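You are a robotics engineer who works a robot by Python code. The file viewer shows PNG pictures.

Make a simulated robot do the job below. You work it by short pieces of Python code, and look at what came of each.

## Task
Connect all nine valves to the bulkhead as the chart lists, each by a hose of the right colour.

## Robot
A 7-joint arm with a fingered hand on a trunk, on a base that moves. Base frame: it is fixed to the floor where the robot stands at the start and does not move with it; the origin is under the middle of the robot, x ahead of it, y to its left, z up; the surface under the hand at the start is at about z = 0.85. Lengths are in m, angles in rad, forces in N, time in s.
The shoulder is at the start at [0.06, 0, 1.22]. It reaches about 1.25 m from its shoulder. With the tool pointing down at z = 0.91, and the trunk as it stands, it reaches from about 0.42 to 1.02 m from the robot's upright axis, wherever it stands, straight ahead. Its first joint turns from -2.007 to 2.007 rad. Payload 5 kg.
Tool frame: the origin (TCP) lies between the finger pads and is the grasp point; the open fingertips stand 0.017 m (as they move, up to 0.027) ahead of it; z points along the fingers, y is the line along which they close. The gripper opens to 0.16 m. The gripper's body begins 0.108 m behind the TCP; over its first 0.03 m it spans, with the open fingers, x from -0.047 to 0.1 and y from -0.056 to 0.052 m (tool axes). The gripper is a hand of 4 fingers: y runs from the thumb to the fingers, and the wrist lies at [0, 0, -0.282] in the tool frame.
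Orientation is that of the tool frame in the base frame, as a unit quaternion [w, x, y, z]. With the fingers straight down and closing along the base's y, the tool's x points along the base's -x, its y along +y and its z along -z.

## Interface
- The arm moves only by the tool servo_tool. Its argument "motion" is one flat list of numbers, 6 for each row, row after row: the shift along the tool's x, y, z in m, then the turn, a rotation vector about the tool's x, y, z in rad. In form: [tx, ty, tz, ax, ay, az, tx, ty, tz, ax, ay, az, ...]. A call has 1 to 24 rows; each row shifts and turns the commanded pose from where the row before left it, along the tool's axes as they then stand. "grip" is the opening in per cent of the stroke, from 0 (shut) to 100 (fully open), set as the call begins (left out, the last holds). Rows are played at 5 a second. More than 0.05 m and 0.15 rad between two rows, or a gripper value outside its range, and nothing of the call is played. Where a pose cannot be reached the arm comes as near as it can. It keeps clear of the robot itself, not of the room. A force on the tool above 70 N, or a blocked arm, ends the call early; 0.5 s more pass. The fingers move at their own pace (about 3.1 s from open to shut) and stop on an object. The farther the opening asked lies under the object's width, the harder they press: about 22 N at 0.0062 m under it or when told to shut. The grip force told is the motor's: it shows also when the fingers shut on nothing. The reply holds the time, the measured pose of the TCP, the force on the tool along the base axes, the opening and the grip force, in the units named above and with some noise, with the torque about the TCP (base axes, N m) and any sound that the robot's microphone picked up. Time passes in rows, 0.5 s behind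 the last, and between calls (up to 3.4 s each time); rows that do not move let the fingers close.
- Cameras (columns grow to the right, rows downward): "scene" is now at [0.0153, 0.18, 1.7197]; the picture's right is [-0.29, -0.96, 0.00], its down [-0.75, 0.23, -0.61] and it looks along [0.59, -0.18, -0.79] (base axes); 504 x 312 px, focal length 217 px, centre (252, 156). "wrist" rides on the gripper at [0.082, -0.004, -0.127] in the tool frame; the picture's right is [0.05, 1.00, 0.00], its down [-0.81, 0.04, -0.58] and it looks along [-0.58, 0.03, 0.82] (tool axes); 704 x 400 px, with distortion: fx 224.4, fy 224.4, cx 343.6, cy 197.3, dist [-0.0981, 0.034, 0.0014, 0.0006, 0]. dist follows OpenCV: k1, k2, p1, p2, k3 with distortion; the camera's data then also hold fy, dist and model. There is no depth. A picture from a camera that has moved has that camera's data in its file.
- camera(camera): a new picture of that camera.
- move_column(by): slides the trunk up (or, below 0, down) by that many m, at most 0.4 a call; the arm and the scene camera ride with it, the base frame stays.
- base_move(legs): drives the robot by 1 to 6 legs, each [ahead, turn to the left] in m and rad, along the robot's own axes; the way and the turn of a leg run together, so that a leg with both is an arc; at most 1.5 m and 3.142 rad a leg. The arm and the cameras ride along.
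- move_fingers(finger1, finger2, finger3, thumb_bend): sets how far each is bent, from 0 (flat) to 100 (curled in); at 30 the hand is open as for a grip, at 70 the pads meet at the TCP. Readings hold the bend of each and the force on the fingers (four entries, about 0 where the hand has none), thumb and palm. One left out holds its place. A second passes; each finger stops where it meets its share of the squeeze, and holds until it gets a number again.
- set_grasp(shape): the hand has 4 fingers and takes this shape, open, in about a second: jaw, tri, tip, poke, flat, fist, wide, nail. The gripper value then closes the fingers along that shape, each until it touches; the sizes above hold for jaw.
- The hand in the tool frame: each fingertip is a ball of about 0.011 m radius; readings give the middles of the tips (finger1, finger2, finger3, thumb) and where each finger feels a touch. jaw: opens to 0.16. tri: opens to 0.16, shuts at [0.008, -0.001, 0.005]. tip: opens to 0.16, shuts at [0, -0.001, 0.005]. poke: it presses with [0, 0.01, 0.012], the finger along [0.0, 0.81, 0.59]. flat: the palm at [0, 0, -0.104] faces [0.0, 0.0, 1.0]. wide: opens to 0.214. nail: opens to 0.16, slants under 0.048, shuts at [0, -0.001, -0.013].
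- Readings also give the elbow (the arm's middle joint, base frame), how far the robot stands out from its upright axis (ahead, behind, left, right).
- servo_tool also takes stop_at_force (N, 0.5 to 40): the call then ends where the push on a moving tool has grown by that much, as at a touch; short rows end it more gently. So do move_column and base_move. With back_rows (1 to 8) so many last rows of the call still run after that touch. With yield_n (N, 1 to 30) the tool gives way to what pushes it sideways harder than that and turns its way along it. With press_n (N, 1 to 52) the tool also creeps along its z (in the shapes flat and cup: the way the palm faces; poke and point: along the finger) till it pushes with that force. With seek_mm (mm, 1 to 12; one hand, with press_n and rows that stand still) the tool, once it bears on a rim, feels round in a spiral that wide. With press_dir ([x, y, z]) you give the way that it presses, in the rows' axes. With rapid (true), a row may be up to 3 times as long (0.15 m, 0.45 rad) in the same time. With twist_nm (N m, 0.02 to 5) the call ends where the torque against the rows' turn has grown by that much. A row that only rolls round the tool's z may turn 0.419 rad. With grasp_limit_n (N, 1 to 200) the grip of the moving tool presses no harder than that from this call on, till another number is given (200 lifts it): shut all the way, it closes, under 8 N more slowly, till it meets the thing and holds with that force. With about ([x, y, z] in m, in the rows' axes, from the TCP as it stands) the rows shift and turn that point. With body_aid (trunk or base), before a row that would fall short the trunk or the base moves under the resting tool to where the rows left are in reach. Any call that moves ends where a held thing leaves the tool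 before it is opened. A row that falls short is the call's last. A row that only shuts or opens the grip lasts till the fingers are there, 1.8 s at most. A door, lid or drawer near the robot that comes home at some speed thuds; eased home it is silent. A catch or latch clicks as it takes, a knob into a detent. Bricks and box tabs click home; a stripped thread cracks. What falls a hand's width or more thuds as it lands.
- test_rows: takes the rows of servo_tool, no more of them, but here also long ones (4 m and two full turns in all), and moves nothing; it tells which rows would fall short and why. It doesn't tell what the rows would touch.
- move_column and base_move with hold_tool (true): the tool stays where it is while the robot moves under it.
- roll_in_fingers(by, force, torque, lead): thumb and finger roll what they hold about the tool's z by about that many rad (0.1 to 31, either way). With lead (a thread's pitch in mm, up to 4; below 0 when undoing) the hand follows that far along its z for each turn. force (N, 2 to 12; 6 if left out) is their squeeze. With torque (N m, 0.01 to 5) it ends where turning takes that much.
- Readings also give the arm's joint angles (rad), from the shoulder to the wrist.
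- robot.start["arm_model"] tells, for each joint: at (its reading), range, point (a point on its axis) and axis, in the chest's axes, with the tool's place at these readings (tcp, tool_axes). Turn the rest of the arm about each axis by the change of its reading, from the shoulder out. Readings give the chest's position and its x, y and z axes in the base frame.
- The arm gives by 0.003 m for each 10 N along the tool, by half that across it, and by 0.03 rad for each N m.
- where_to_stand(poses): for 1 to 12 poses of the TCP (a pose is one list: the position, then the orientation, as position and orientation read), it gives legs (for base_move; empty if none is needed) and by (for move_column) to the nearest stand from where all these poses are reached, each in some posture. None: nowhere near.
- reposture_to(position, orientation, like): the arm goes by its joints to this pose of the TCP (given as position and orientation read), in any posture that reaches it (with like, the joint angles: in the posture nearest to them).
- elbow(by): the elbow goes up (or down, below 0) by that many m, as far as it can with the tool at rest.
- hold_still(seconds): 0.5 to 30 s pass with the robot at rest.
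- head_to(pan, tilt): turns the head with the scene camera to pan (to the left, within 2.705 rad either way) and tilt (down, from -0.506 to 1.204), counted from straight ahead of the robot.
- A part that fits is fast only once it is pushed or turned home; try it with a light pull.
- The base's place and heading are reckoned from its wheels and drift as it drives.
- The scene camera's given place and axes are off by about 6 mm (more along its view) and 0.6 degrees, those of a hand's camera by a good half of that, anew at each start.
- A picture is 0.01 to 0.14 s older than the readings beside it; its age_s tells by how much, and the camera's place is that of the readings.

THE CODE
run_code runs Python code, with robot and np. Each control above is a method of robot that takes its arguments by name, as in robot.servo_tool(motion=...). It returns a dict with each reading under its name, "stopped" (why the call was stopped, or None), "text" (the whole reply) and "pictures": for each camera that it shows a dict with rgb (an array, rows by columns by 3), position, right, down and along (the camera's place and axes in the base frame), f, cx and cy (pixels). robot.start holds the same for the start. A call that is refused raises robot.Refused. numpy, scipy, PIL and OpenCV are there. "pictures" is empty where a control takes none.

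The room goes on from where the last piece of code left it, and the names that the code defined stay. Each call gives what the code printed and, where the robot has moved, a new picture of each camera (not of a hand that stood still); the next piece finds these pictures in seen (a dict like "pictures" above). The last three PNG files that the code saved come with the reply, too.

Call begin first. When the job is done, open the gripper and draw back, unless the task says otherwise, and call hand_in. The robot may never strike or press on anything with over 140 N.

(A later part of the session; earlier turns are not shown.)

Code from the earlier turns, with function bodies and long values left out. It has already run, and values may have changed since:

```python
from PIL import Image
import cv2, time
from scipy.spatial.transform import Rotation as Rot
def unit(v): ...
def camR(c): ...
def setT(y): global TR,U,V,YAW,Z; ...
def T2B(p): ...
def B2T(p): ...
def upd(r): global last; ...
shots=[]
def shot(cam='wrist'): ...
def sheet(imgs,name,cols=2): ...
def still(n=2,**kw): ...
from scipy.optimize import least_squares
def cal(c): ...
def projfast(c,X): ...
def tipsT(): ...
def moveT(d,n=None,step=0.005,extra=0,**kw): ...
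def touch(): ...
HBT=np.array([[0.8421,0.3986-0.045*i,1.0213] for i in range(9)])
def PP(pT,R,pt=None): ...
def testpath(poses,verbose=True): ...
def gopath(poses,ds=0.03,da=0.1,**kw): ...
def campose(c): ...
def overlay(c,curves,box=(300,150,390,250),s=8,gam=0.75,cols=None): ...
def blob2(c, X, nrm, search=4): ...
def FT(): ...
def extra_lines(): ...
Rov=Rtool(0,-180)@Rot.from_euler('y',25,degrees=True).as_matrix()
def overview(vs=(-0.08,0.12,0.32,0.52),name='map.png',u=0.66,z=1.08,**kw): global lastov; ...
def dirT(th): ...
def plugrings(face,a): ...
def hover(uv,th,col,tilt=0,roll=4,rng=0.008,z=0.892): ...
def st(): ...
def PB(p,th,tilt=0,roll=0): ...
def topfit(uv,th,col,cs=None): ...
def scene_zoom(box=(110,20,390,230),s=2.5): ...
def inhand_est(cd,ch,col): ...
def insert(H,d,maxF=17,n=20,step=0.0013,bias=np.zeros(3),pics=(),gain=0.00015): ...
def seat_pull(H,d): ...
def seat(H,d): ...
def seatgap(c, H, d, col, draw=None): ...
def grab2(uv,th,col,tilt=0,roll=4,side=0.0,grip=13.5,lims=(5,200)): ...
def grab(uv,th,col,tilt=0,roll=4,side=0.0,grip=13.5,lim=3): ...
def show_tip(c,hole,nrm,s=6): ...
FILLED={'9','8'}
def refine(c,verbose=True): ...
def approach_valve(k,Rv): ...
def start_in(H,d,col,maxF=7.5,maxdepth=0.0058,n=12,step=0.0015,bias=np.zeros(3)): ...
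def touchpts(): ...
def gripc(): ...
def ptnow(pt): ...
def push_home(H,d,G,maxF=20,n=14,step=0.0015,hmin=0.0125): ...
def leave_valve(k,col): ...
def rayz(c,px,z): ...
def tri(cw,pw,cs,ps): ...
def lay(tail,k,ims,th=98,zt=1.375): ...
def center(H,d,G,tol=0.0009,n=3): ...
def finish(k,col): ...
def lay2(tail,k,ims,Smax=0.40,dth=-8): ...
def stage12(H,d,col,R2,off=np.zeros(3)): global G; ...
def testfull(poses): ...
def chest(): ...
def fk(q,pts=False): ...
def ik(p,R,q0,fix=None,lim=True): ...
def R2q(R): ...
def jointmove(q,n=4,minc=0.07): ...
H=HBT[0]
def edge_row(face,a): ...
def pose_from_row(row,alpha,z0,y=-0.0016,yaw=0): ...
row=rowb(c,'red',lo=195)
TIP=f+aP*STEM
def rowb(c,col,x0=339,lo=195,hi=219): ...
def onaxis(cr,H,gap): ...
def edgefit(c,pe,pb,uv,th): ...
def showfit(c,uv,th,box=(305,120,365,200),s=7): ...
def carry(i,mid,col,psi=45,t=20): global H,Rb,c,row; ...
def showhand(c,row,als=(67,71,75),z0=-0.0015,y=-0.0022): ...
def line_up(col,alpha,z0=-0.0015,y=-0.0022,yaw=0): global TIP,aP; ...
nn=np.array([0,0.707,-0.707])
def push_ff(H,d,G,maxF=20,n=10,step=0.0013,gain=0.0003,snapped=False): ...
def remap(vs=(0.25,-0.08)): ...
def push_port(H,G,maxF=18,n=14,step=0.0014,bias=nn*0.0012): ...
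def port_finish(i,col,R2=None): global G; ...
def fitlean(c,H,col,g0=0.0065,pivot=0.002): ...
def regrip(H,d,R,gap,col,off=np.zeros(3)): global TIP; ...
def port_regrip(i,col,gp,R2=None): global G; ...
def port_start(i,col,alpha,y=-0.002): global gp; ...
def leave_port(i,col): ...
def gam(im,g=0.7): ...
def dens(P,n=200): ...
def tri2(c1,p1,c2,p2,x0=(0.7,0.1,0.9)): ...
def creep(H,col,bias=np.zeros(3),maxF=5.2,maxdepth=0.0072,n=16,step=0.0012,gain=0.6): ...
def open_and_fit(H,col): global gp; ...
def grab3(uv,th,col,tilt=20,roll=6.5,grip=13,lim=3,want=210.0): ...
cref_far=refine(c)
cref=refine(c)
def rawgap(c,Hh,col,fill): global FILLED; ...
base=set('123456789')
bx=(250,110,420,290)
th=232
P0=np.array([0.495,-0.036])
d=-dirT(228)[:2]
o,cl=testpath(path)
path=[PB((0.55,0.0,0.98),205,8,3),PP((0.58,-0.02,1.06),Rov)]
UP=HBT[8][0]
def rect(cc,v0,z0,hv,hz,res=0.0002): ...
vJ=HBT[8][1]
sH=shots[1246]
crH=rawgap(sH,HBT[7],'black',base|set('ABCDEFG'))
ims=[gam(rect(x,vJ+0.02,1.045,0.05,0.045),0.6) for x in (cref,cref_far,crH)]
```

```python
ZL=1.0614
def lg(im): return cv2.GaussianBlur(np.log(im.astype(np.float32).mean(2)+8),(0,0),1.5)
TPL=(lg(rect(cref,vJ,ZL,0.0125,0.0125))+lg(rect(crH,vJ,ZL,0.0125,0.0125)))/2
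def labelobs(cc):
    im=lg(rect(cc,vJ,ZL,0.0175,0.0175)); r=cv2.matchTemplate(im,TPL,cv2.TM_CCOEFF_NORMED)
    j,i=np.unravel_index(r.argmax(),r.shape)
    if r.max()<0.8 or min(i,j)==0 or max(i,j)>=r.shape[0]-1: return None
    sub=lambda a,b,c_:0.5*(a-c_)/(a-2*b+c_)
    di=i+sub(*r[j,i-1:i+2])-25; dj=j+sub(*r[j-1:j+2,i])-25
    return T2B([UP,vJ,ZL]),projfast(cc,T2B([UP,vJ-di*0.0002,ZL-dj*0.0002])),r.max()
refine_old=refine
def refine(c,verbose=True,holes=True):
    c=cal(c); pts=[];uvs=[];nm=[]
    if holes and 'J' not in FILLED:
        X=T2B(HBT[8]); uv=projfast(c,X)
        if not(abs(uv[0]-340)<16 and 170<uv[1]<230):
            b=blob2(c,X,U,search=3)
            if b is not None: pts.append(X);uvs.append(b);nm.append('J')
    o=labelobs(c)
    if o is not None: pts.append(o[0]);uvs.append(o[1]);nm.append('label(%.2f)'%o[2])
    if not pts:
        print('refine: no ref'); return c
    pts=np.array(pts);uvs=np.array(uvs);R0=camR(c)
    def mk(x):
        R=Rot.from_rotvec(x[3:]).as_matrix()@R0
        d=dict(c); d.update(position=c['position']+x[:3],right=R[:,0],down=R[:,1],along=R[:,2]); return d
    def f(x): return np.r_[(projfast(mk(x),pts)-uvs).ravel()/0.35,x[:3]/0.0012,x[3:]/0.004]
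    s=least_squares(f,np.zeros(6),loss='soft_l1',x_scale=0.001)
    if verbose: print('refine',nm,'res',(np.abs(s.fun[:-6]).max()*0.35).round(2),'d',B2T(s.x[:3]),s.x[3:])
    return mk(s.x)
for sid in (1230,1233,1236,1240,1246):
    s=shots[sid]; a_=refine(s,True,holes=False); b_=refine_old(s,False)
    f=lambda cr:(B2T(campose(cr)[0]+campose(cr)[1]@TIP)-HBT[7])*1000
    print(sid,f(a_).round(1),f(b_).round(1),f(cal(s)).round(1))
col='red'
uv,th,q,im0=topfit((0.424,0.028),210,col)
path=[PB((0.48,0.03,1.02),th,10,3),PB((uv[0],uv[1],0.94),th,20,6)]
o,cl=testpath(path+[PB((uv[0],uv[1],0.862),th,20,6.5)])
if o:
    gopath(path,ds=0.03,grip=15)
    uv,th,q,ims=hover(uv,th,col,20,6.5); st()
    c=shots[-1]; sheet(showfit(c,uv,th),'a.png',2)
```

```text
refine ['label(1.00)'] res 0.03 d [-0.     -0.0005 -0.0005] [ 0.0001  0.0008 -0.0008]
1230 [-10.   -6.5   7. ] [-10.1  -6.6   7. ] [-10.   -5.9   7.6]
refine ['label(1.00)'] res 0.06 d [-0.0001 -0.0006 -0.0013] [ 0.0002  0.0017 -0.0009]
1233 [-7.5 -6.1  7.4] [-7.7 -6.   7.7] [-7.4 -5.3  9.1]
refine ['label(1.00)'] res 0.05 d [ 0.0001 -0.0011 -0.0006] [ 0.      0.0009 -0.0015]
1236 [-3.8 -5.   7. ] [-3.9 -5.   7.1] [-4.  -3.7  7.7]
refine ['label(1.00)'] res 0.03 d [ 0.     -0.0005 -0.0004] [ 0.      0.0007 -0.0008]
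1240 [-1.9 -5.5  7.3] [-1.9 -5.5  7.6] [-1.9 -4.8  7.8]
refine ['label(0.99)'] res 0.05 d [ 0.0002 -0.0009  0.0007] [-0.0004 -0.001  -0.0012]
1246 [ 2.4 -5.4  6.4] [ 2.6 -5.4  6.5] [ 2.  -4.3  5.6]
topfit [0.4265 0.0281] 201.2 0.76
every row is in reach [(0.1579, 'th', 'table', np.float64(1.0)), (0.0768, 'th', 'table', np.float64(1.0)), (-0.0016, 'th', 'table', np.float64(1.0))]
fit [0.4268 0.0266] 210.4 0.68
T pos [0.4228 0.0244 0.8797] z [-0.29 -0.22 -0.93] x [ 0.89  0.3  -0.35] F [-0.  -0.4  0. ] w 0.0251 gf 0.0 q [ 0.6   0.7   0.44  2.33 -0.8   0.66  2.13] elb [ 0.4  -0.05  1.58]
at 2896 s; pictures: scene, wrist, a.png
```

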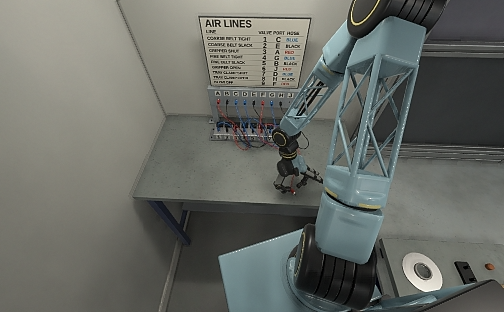

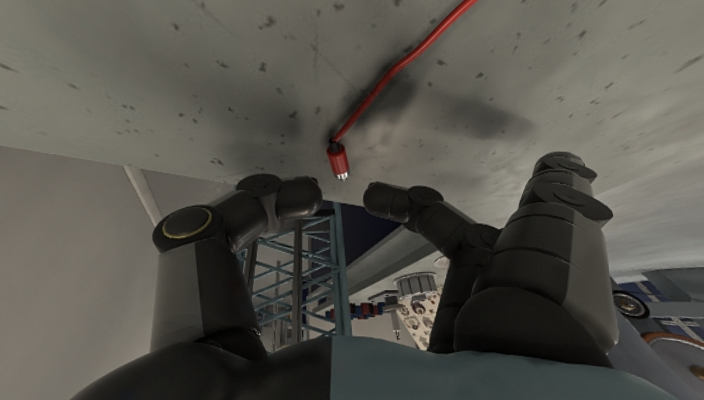

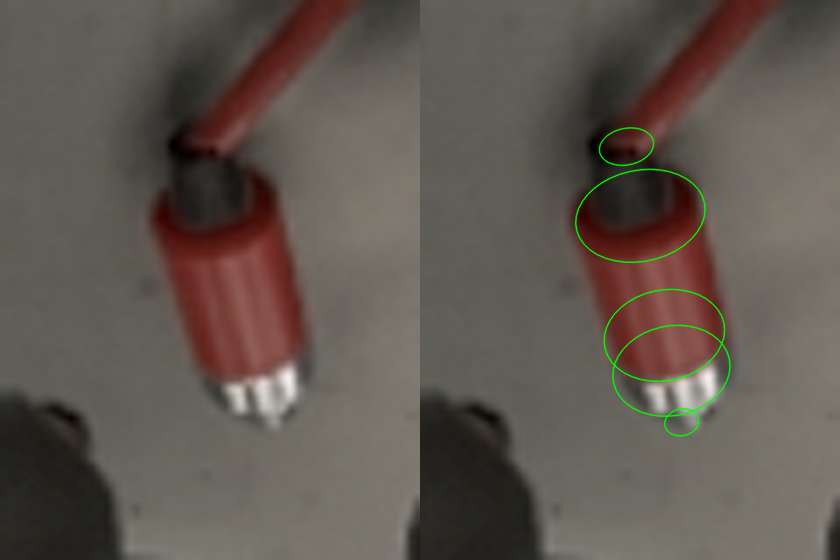

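```python
th=213.3
ok,ims=grab3(uv,th,col); print(ok); sheet(ims,'b.png',4)
if ok:
    c=carry(8,[PB((0.465,0.02,0.94),th,20,3),PB((0.56,-0.01,1.05),245,20,0),PB((0.60,-0.015,1.09),290,20,0),PB((0.645,-0.01,1.105),330,20,0)],col)
    if c is not None: sheet(showhand(c,row),'a.png',4); Image.fromarray(scene_zoom((190,60,350,205),6)).save('c.png'); refine(c); refine(c,holes=False)
```

```text
down [0.4265 0.0266 0.8642] [-0.9  0.   3.3] 205.5
down [0.4297 0.0286 0.8643] [-0.7  0.7  3.6] 207.8
shut [0.7, 2.5, 0.0, 0.0, 2.9, 0.0] [-0.1  0.4  1.9] 208.7
    touch: [[0.0333, 0.1107, 0.0044], [0.0004, 0.004, -0.008], -, [0.0018, -0.0084, -0.006]]
held [0.0, 8.6, 0.0, 0.0, 8.7, 0.0] 206.4
    touch: [-, [-0.0022, 0.0034, -0.0018], -, [-0.0013, -0.0081, -0.0024]]
True
every row is in reach [(0.0155, 'th', 'table', np.float64(0.0)), (0.0779, 'th', 'table', np.float64(0.0)), (0.1053, 'f3', 'plate', np.float64(1.0)), (0.0983, 'f3', 'plate', np.float64(0.46)), (0.1017, 'f3', 'chart', np.float64(1.0)), (0.0451, 'f3', 'plate', np.float64(1.0))]
T pos [0.7761 0.0491 1.0154] z [ 0.35  0.66 -0.67] x [-0.94  0.24 -0.24] F [-0.6 -0.4  0.2] w 0.1273 gf 8.8 q [ 1.46  1.36  1.36  1.86 -0.9   0.57 -1.04] elb [ 0.31 -0.4   1.32]
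[] [0.1, 8.5, 0.0, 0.0, 8.8, 0.1]
    touch: [-, [-0.0013, 0.0047, -0.0013], -, [-0.0014, -0.0083, -0.0018]]
row 205.56478162542777
refine ['J', 'label(0.99)'] res 0.09 d [ 0.0002 -0.0008  0.0012] [-0.0003 -0.0019 -0.0016]
refine ['label(0.99)'] res 0.08 d [ 0.0003 -0.0008  0.0012] [-0.0002 -0.002  -0.0016]
at 2929 s; pictures: scene, wrist, b.png, a.png, c.png
```

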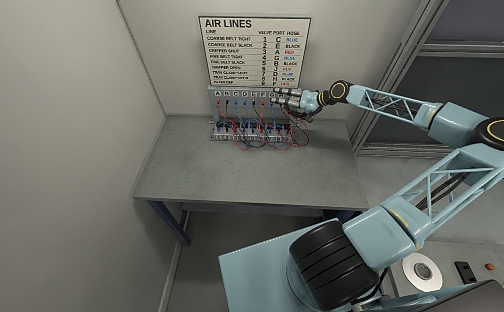

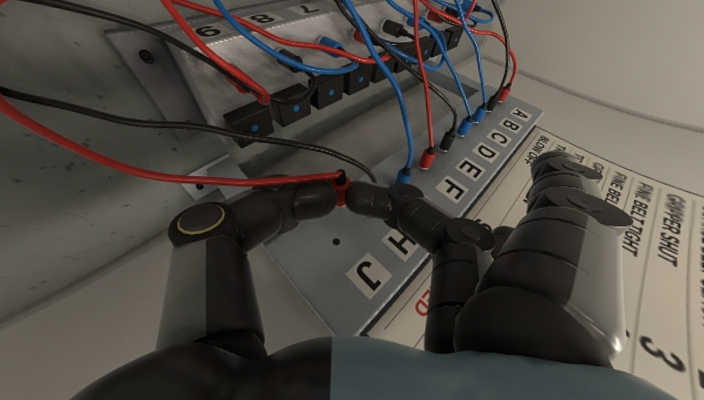

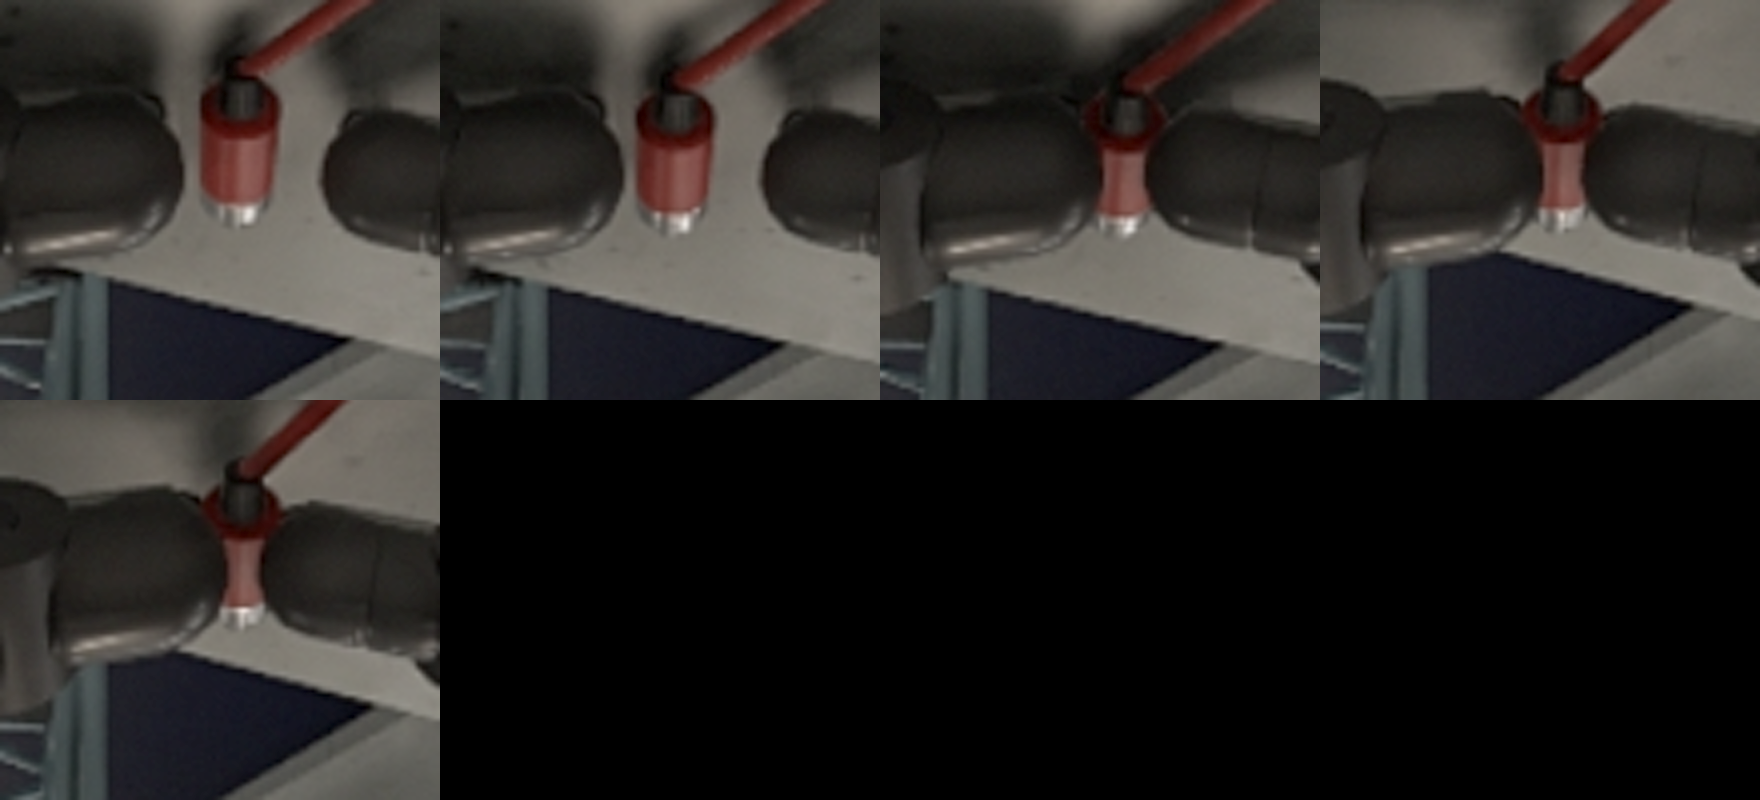

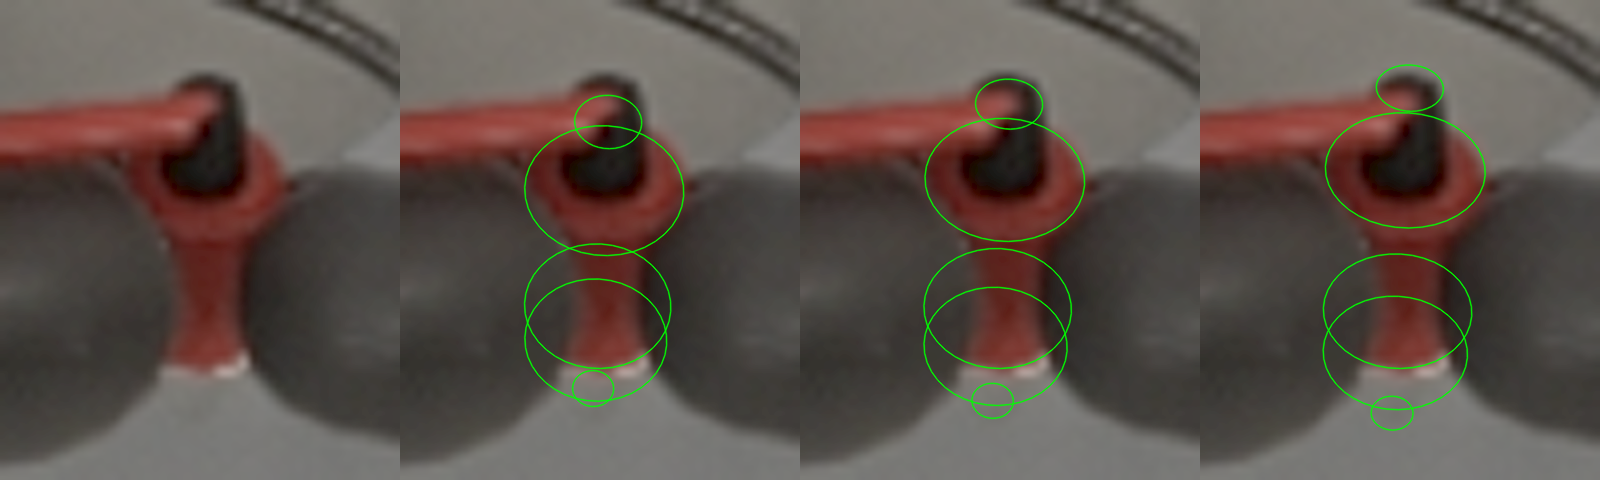

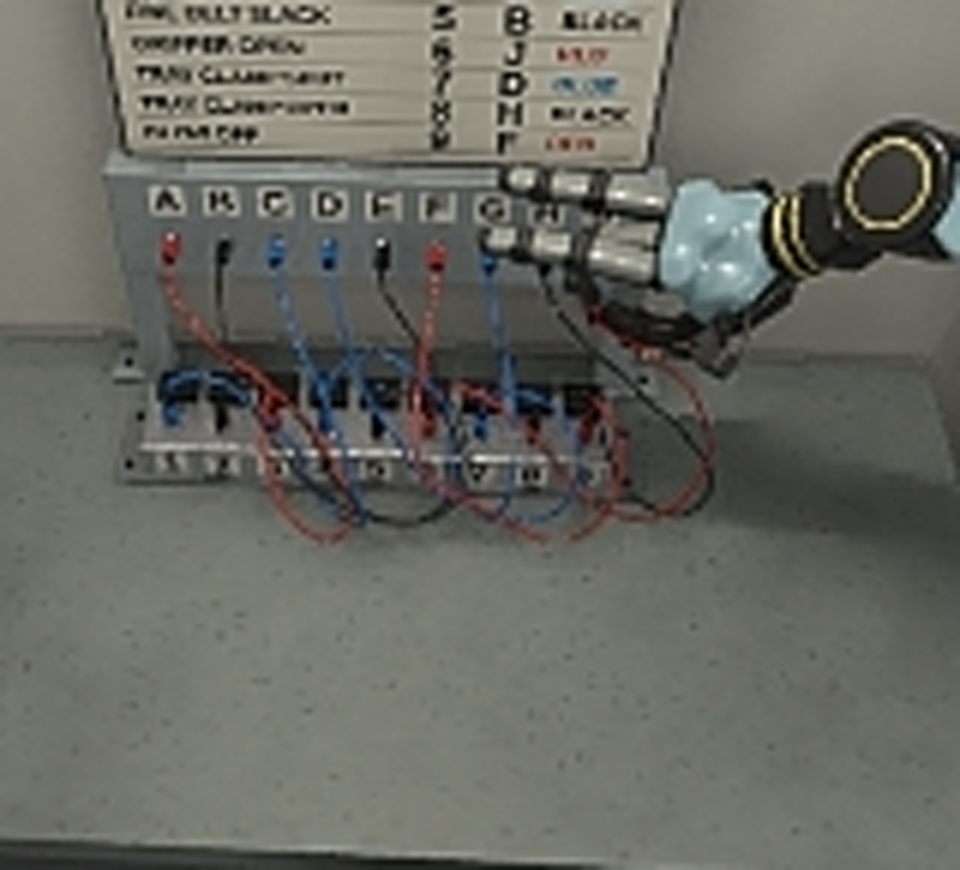

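```python
c=line_up(col,71.3,y=-0.0021,yaw=1.6); ims=show_tip(c,H,U,s=6); still(3); print(FT())
if np.linalg.norm(FT())<1.5:
    c,depth,slip,log=creep(H,col,bias=nn*0.0004)
    print('gap',seatgap(c,H,(1,0,0),col)); touch()
    cr=refine(c); ims+=[overlay(c,[projfast(cr,r) for r in plugrings(T2B(H-[0.0058,0,0]),U)][1:],(290,155,390,245),6,gam=0.55)]
    sheet([overlay(x,[],(315,165,365,225),6,gam=0.6) for x in log[-12:]],'b.png',6)
sheet(ims,'a.png',3)
```

```text
[-0.0259 -0.0013  0.0073]
[(0.0066, 'f3', 'chart'), (0.0128, 'th', 'plate'), (0.0149, 'f2', 'plate')]
[-0.9  0.   0.3]
[-0.0003 -0.0001 -0.0004] [ 0.1  0.4 -0.5] row 205.5
refine ['label(0.97)'] res 0.02 d [ 0.0002 -0.0005  0.    ] [-0.0001 -0.0001 -0.0009]
[-0.0037  0.0001  0.0004]
[-0.1 -0.1 -0.1]
0 [-1.2  1.3 -0.5] [ 0.2 -0.5 -0.1] -0.1 [8.5, 8.7] []
1 [-2.1 -0.8 -0.3] [ 0.   0.3 -0.2] -0.1 [8.5, 8.7] []
2 [ 0.4 -0.3 -0.8] [ 0.1 -0.1  0.1] -0.1 [8.5, 8.7] []
3 [ 3.1  1.4 -1. ] [-0.2 -0.   0.5] -0.1 [9.4, 8.9] []
4 [ 3.3  0.6 -0.3] [-1.6  0.7 -0.2] -0.2 [9.3, 8.6] []
5 [ 4.2  0.8 -0.4] [-2.6  0.7  0.4] -0.2 [9.4, 8.9] []
6 [ 5.   0.8 -0.4] [-5.   0.3  0.4] -0.2 [9.7, 9.6] []
7 [ 4.4  0.1 -0.1] [-3.8  0.3  0.6] -0.9 [9.8, 9.4] []
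8 [ 4.8  0.1 -0.2] [-5.9  0.2  0.4] -0.2 [10.0, 9.7] []
gap 0.007005185433632521
    touch: [-, [-0.0003, 0.004, -0.0015], -, [0.0007, -0.0074, -0.0014]]
refine ['label(0.95)'] res 0.05 d [ 0.0003 -0.0008 -0.0006] [-0.0003  0.001  -0.0013]
at 2940 s; pictures: scene, wrist, b.png, a.png
```

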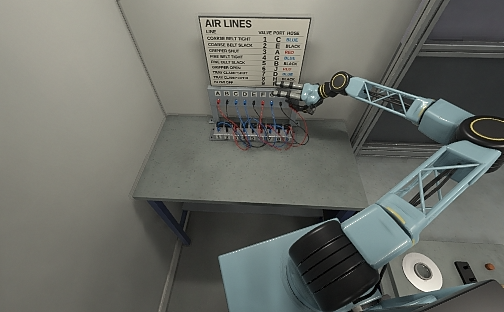

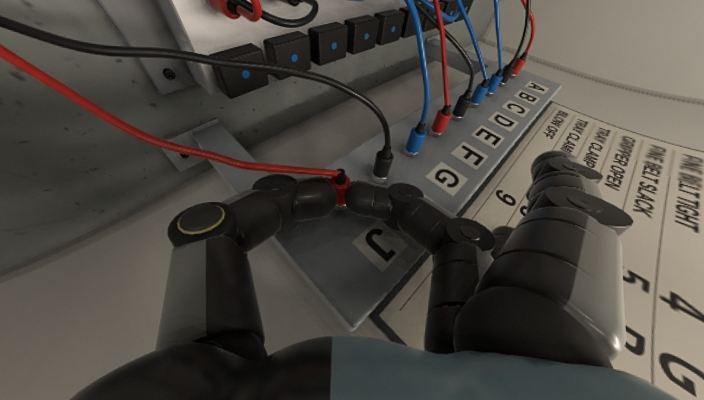

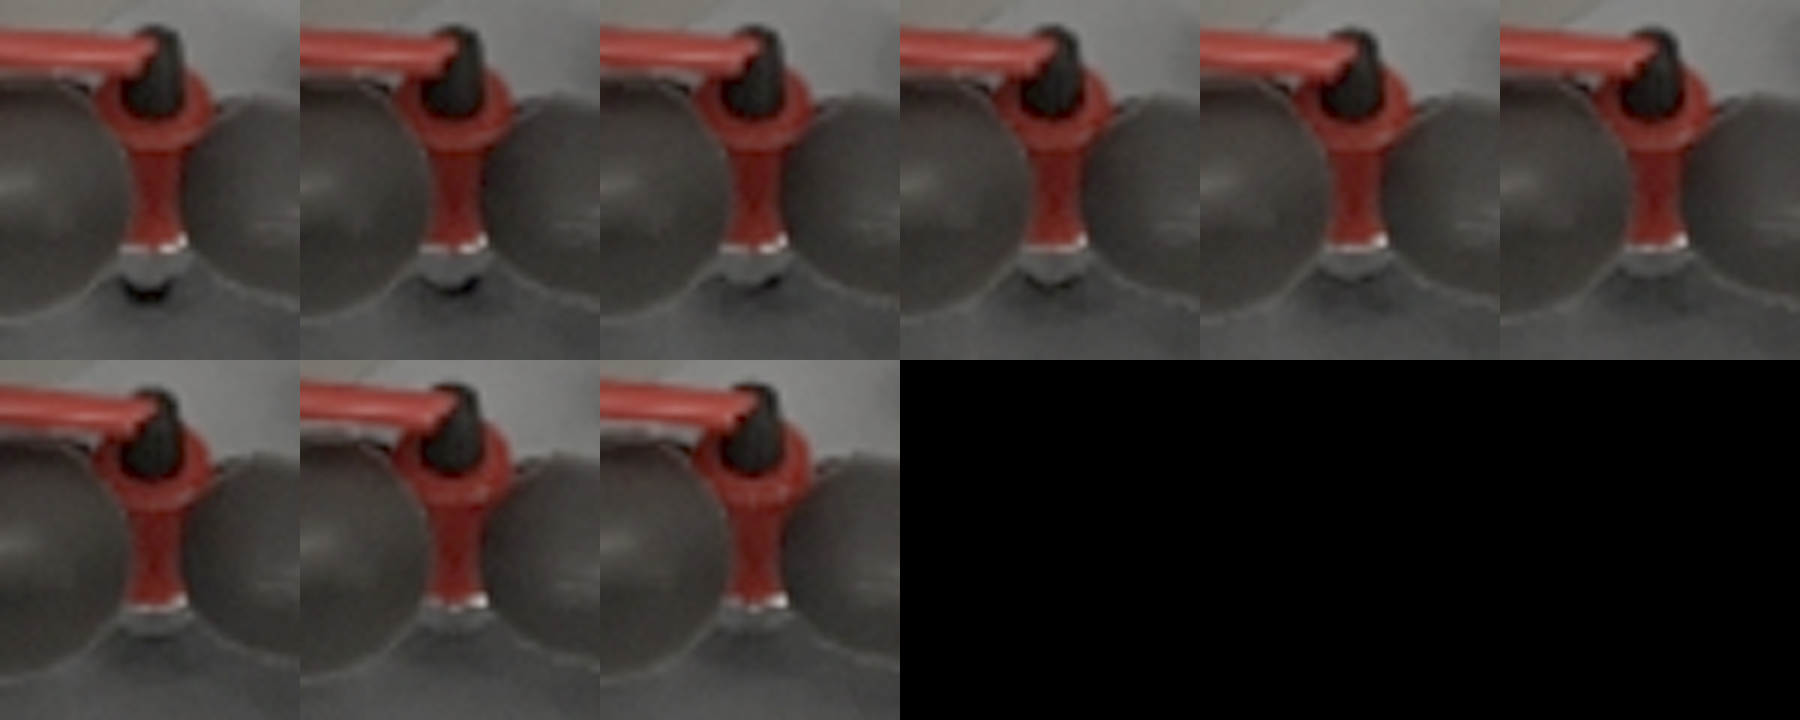

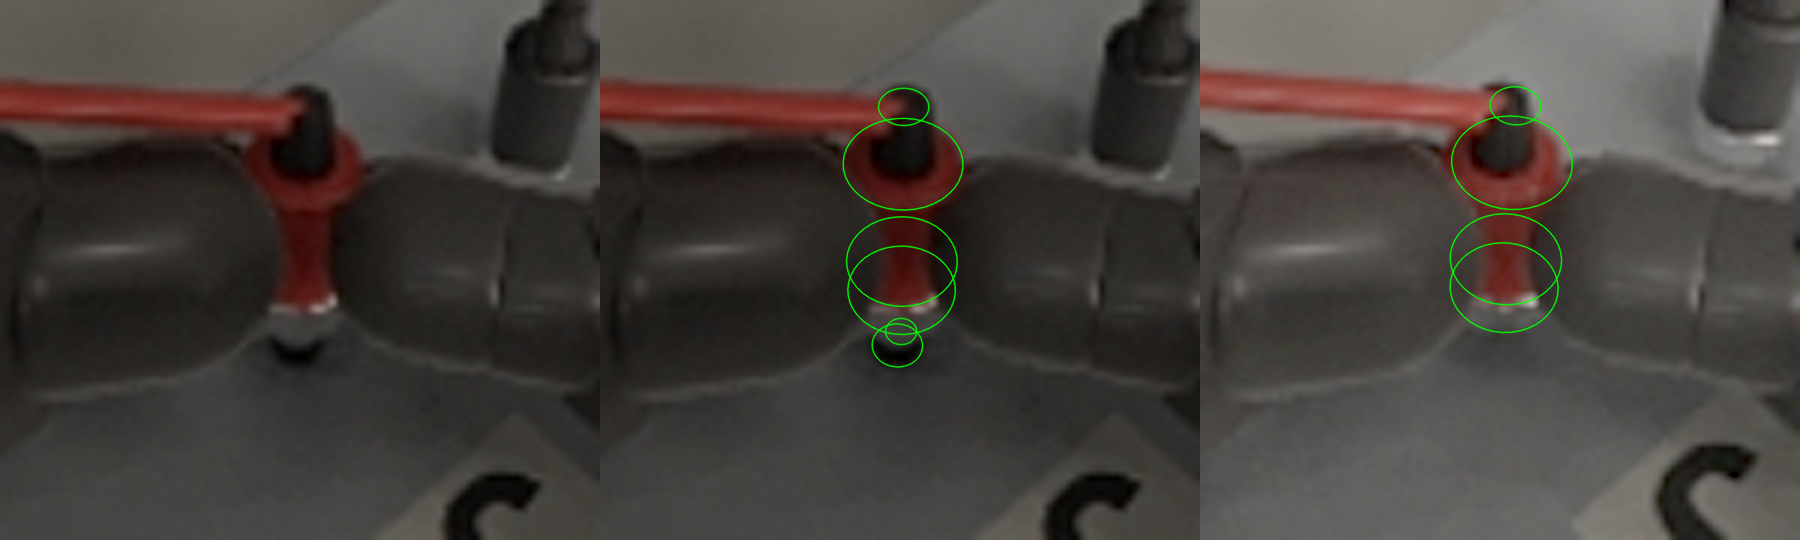

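```python
ims=open_and_fit(H,col); c=shots[-1]; cr=refine(c)
ims.append(overlay(c,[projfast(cr,r) for r in plugrings(T2B(H-[0.0058,0,0]),U)][1:],(305,150,375,220),8,gam=0.55))
sheet(ims,'a.png',3)
```

```text
open [-0.8 -0.   0.2] []
lean fit gap 0.005 tilts [-0.4  3.5] q 0.63
grip point [-23.    0.2  -1.5] axis [ 0.998 -0.007  0.062]
refine ['label(0.96)'] res 0.04 d [ 0.0004 -0.0009  0.0001] [-0.0002 -0.0002 -0.0014]
at 2942 s; pictures: scene, wrist, a.png
```

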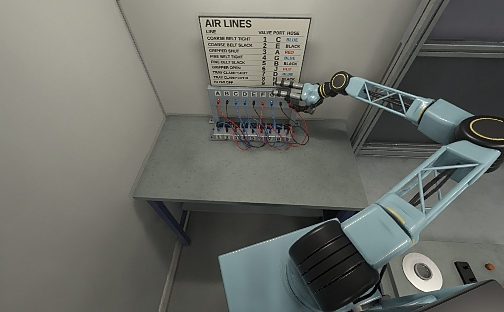

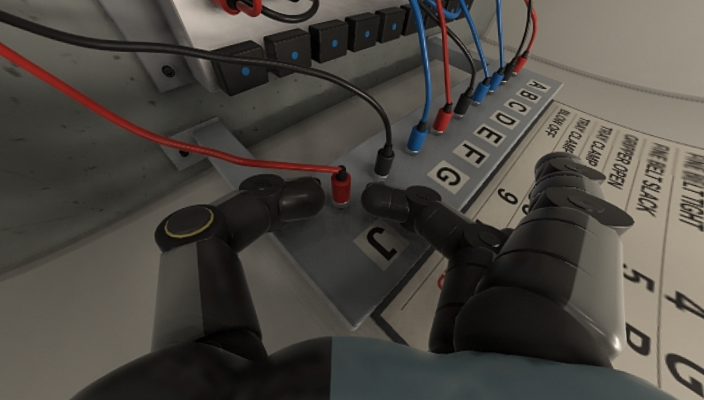

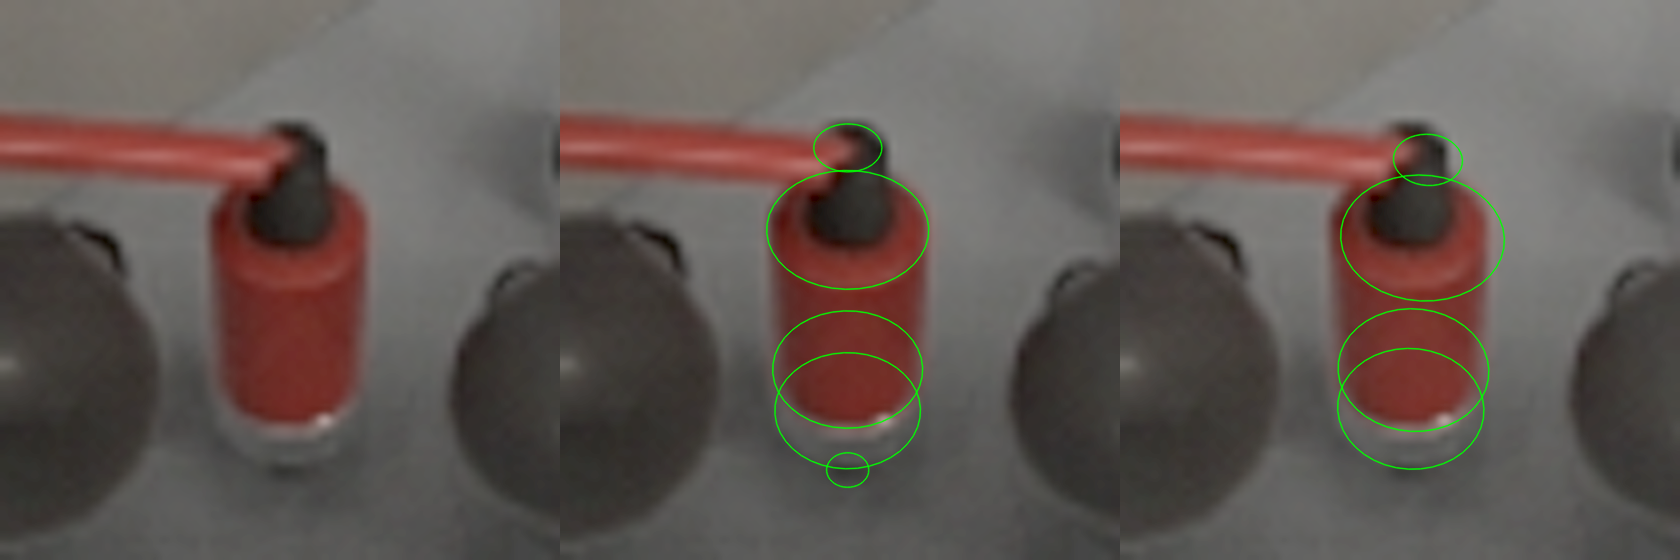

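```python
sn,ims=port_regrip(8,col,[-0.0226,0.0001,-0.0014]); sheet(ims,'a.png',5); print(sn,sorted(FILLED))
```

```text
at [ 0.0018 -0.0015 -0.0011] [ 0.3  0.4 -0.4] []
[0.1, 17.6, 0.0, 0.0, 17.9, 0.0] [ 2.2 -0.1  0.3]
    touch: [-, [-0.0005, 0.0044, -0.013], -, [0.0001, -0.0076, -0.0139]]
TIP [-0.026  -0.0014 -0.0019]
G [-0.0002 -0.0016 -0.0135] over axis [-23.4   0.2  -0.3]
0 [-23.    0.1  -0.4] [-2.  -0.1  0.3] [0.1, 18.1, 0.1, 18.3, 0.1] []
1 [-22.6   0.2  -0.3] [-4.8  0.1  0.1] [0.1, 18.7, 0.1, 18.6, 0.1] []
2 [-22.    0.3  -1. ] [-6.7  0.   0.9] [0.0, 19.4, 0.0, 18.7, 0.1] []
3 [-21.4   0.4  -0.8] [-8.9 -0.3  0.4] [0.1, 19.6, 0.0, 19.6, 0.1] []
4 [-20.9   0.4  -0.7] [-10.2  -0.2  -0.1] [0.1, 19.8, 0.0, 20.0, 0.1] []
5 [-19.    0.4  -0.6] [-8.8  0.  -0.2] [0.1, 19.8, 0.0, 20.4, 0.0] []
6 [-16.9   0.6  -0.6] [-8.9 -0.2  0. ] [0.0, 20.0, 0.0, 20.3, 0.1] ['heard: snap']
7 [-15.5   0.8  -1.2] [-11.4  -0.    1. ] [0.0, 20.8, 0.3, 20.0, 0.1] []
8 [-15.3   0.8  -1.2] [-14.7  -0.2   0. ] [0.1, 20.5, 0.5, 20.6, 0.1] []
snap True
    touch: [-, [-0.0002, 0.0046, -0.013], [-0.0394, 0.1238, -0.0108], [-0.0005, -0.0082, -0.0152]]
open [-3.5 -0.1  0.5] []
refine: no ref
gap 0.001206058019716385 [-0.3  0.5  0. ] []
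[-0.3  0.4 -0.3] []
True ['1', '2', '3', '4', '5', '6', '7', '8', '9', 'A', 'B', 'C', 'D', 'E', 'F', 'G', 'H', 'J']
at 2962 s; pictures: scene, wrist, a.png
```

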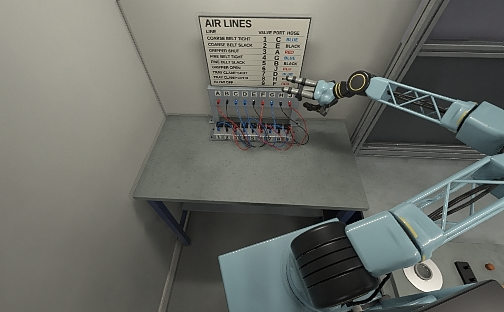

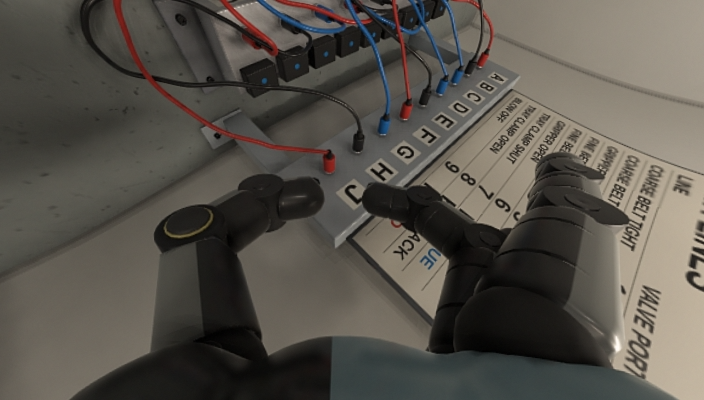

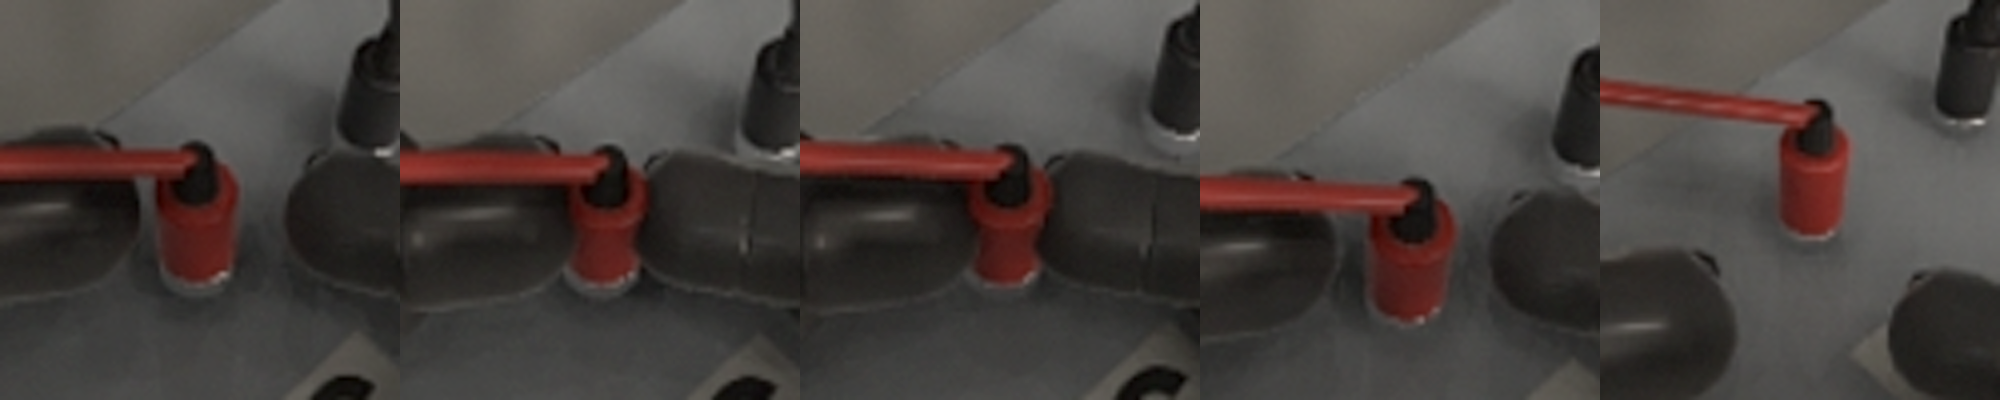

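```python
path=[PB((0.62,0.05,1.16),320,10,0),PB((0.58,0.05,1.16),260,5,0),PB((0.66,0.08,1.13),185,0,0),PB((0.725,0.084,1.075),180,0,0)]
o,cl=testpath(path); tops=[]
if o and cl[0]>0.01:
    gopath(path[:3],ds=0.04,da=0.13); gopath(path[3:],ds=0.015); still(3); tops.append(shot()); st()
    for v in (0.219,0.354):
        P=PB((0.725,v,1.075),180,0,0); o,cl=testpath([P])
        if o and cl[0]>0.01: gopath([P],ds=0.02); still(3); tops.append(shot()); print(FT(),extra_lines())
def sideview(c,Hh,d,res=0.00012,half=0.014,l0=-0.005,l1=0.038):
    cc=cal(c); A=unit(T2B(d)); X=T2B(Hh); e=cc['position']-X; e=unit(e-A*(e@A)); s_=np.cross(A,e)
    hs=np.arange(l0,l1,res); ss=np.arange(-half,half,res)
    P=X-hs[:,None,None]*A+ss[None,:,None]*s_+0.0066*e*np.sqrt(np.clip(1-(ss[None,:,None]/0.0066)**2,0,1))
    m=projfast(cc,P).astype(np.float32)
    return gam(cv2.remap(c['rgb'],m[...,0],m[...,1],cv2.INTER_CUBIC),0.65)
ims=[]
for i in range(9):
    c=tops[2-i//3]; uvp=projfast(cal(c),T2B(HBT[i]-[0.012,0,0])).astype(int)
    ims.append(overlay(c,[],(uvp[0]-30,max(0,uvp[1]-35),uvp[0]+30,max(0,uvp[1]-35)+70),6,gam=0.65))
sheet(ims,'a.png',5)
Image.fromarray(np.vstack([cv2.resize(gam(c['rgb'][:170,60:640]),None,fx=3,fy=3,interpolation=cv2.INTER_CUBIC) for c in tops[::-1]])).save('b.png')
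```

```text
every row is in reach [(0.0653, 'f3', 'chart', np.float64(0.0)), (0.1199, 'f3', 'chart', np.float64(0.33)), (0.098, 'cam', 'chart', np.float64(1.0)), (0.035, 'cam', 'chart', np.float64(1.0))]
T pos [0.7255 0.0846 1.0635] z [ 0.  0. -1.] x [1. 0. 0.] F [ 0.1  0.1 -0.2] w 0.0229 gf 0.0 q [ 0.75  0.65  0.68  1.75 -0.5   0.92  2.06] elb [ 0.37 -0.08  1.6 ]
every row is in reach [(0.0348, 'cam', 'chart', np.float64(0.0))]
[ 0.2 -0.3 -0.2] []
every row is in reach [(0.0346, 'cam', 'chart', np.float64(0.0))]
[ 0.2 -0.  -0.4] []
at 2977 s; pictures: scene, wrist, a.png, b.png
```

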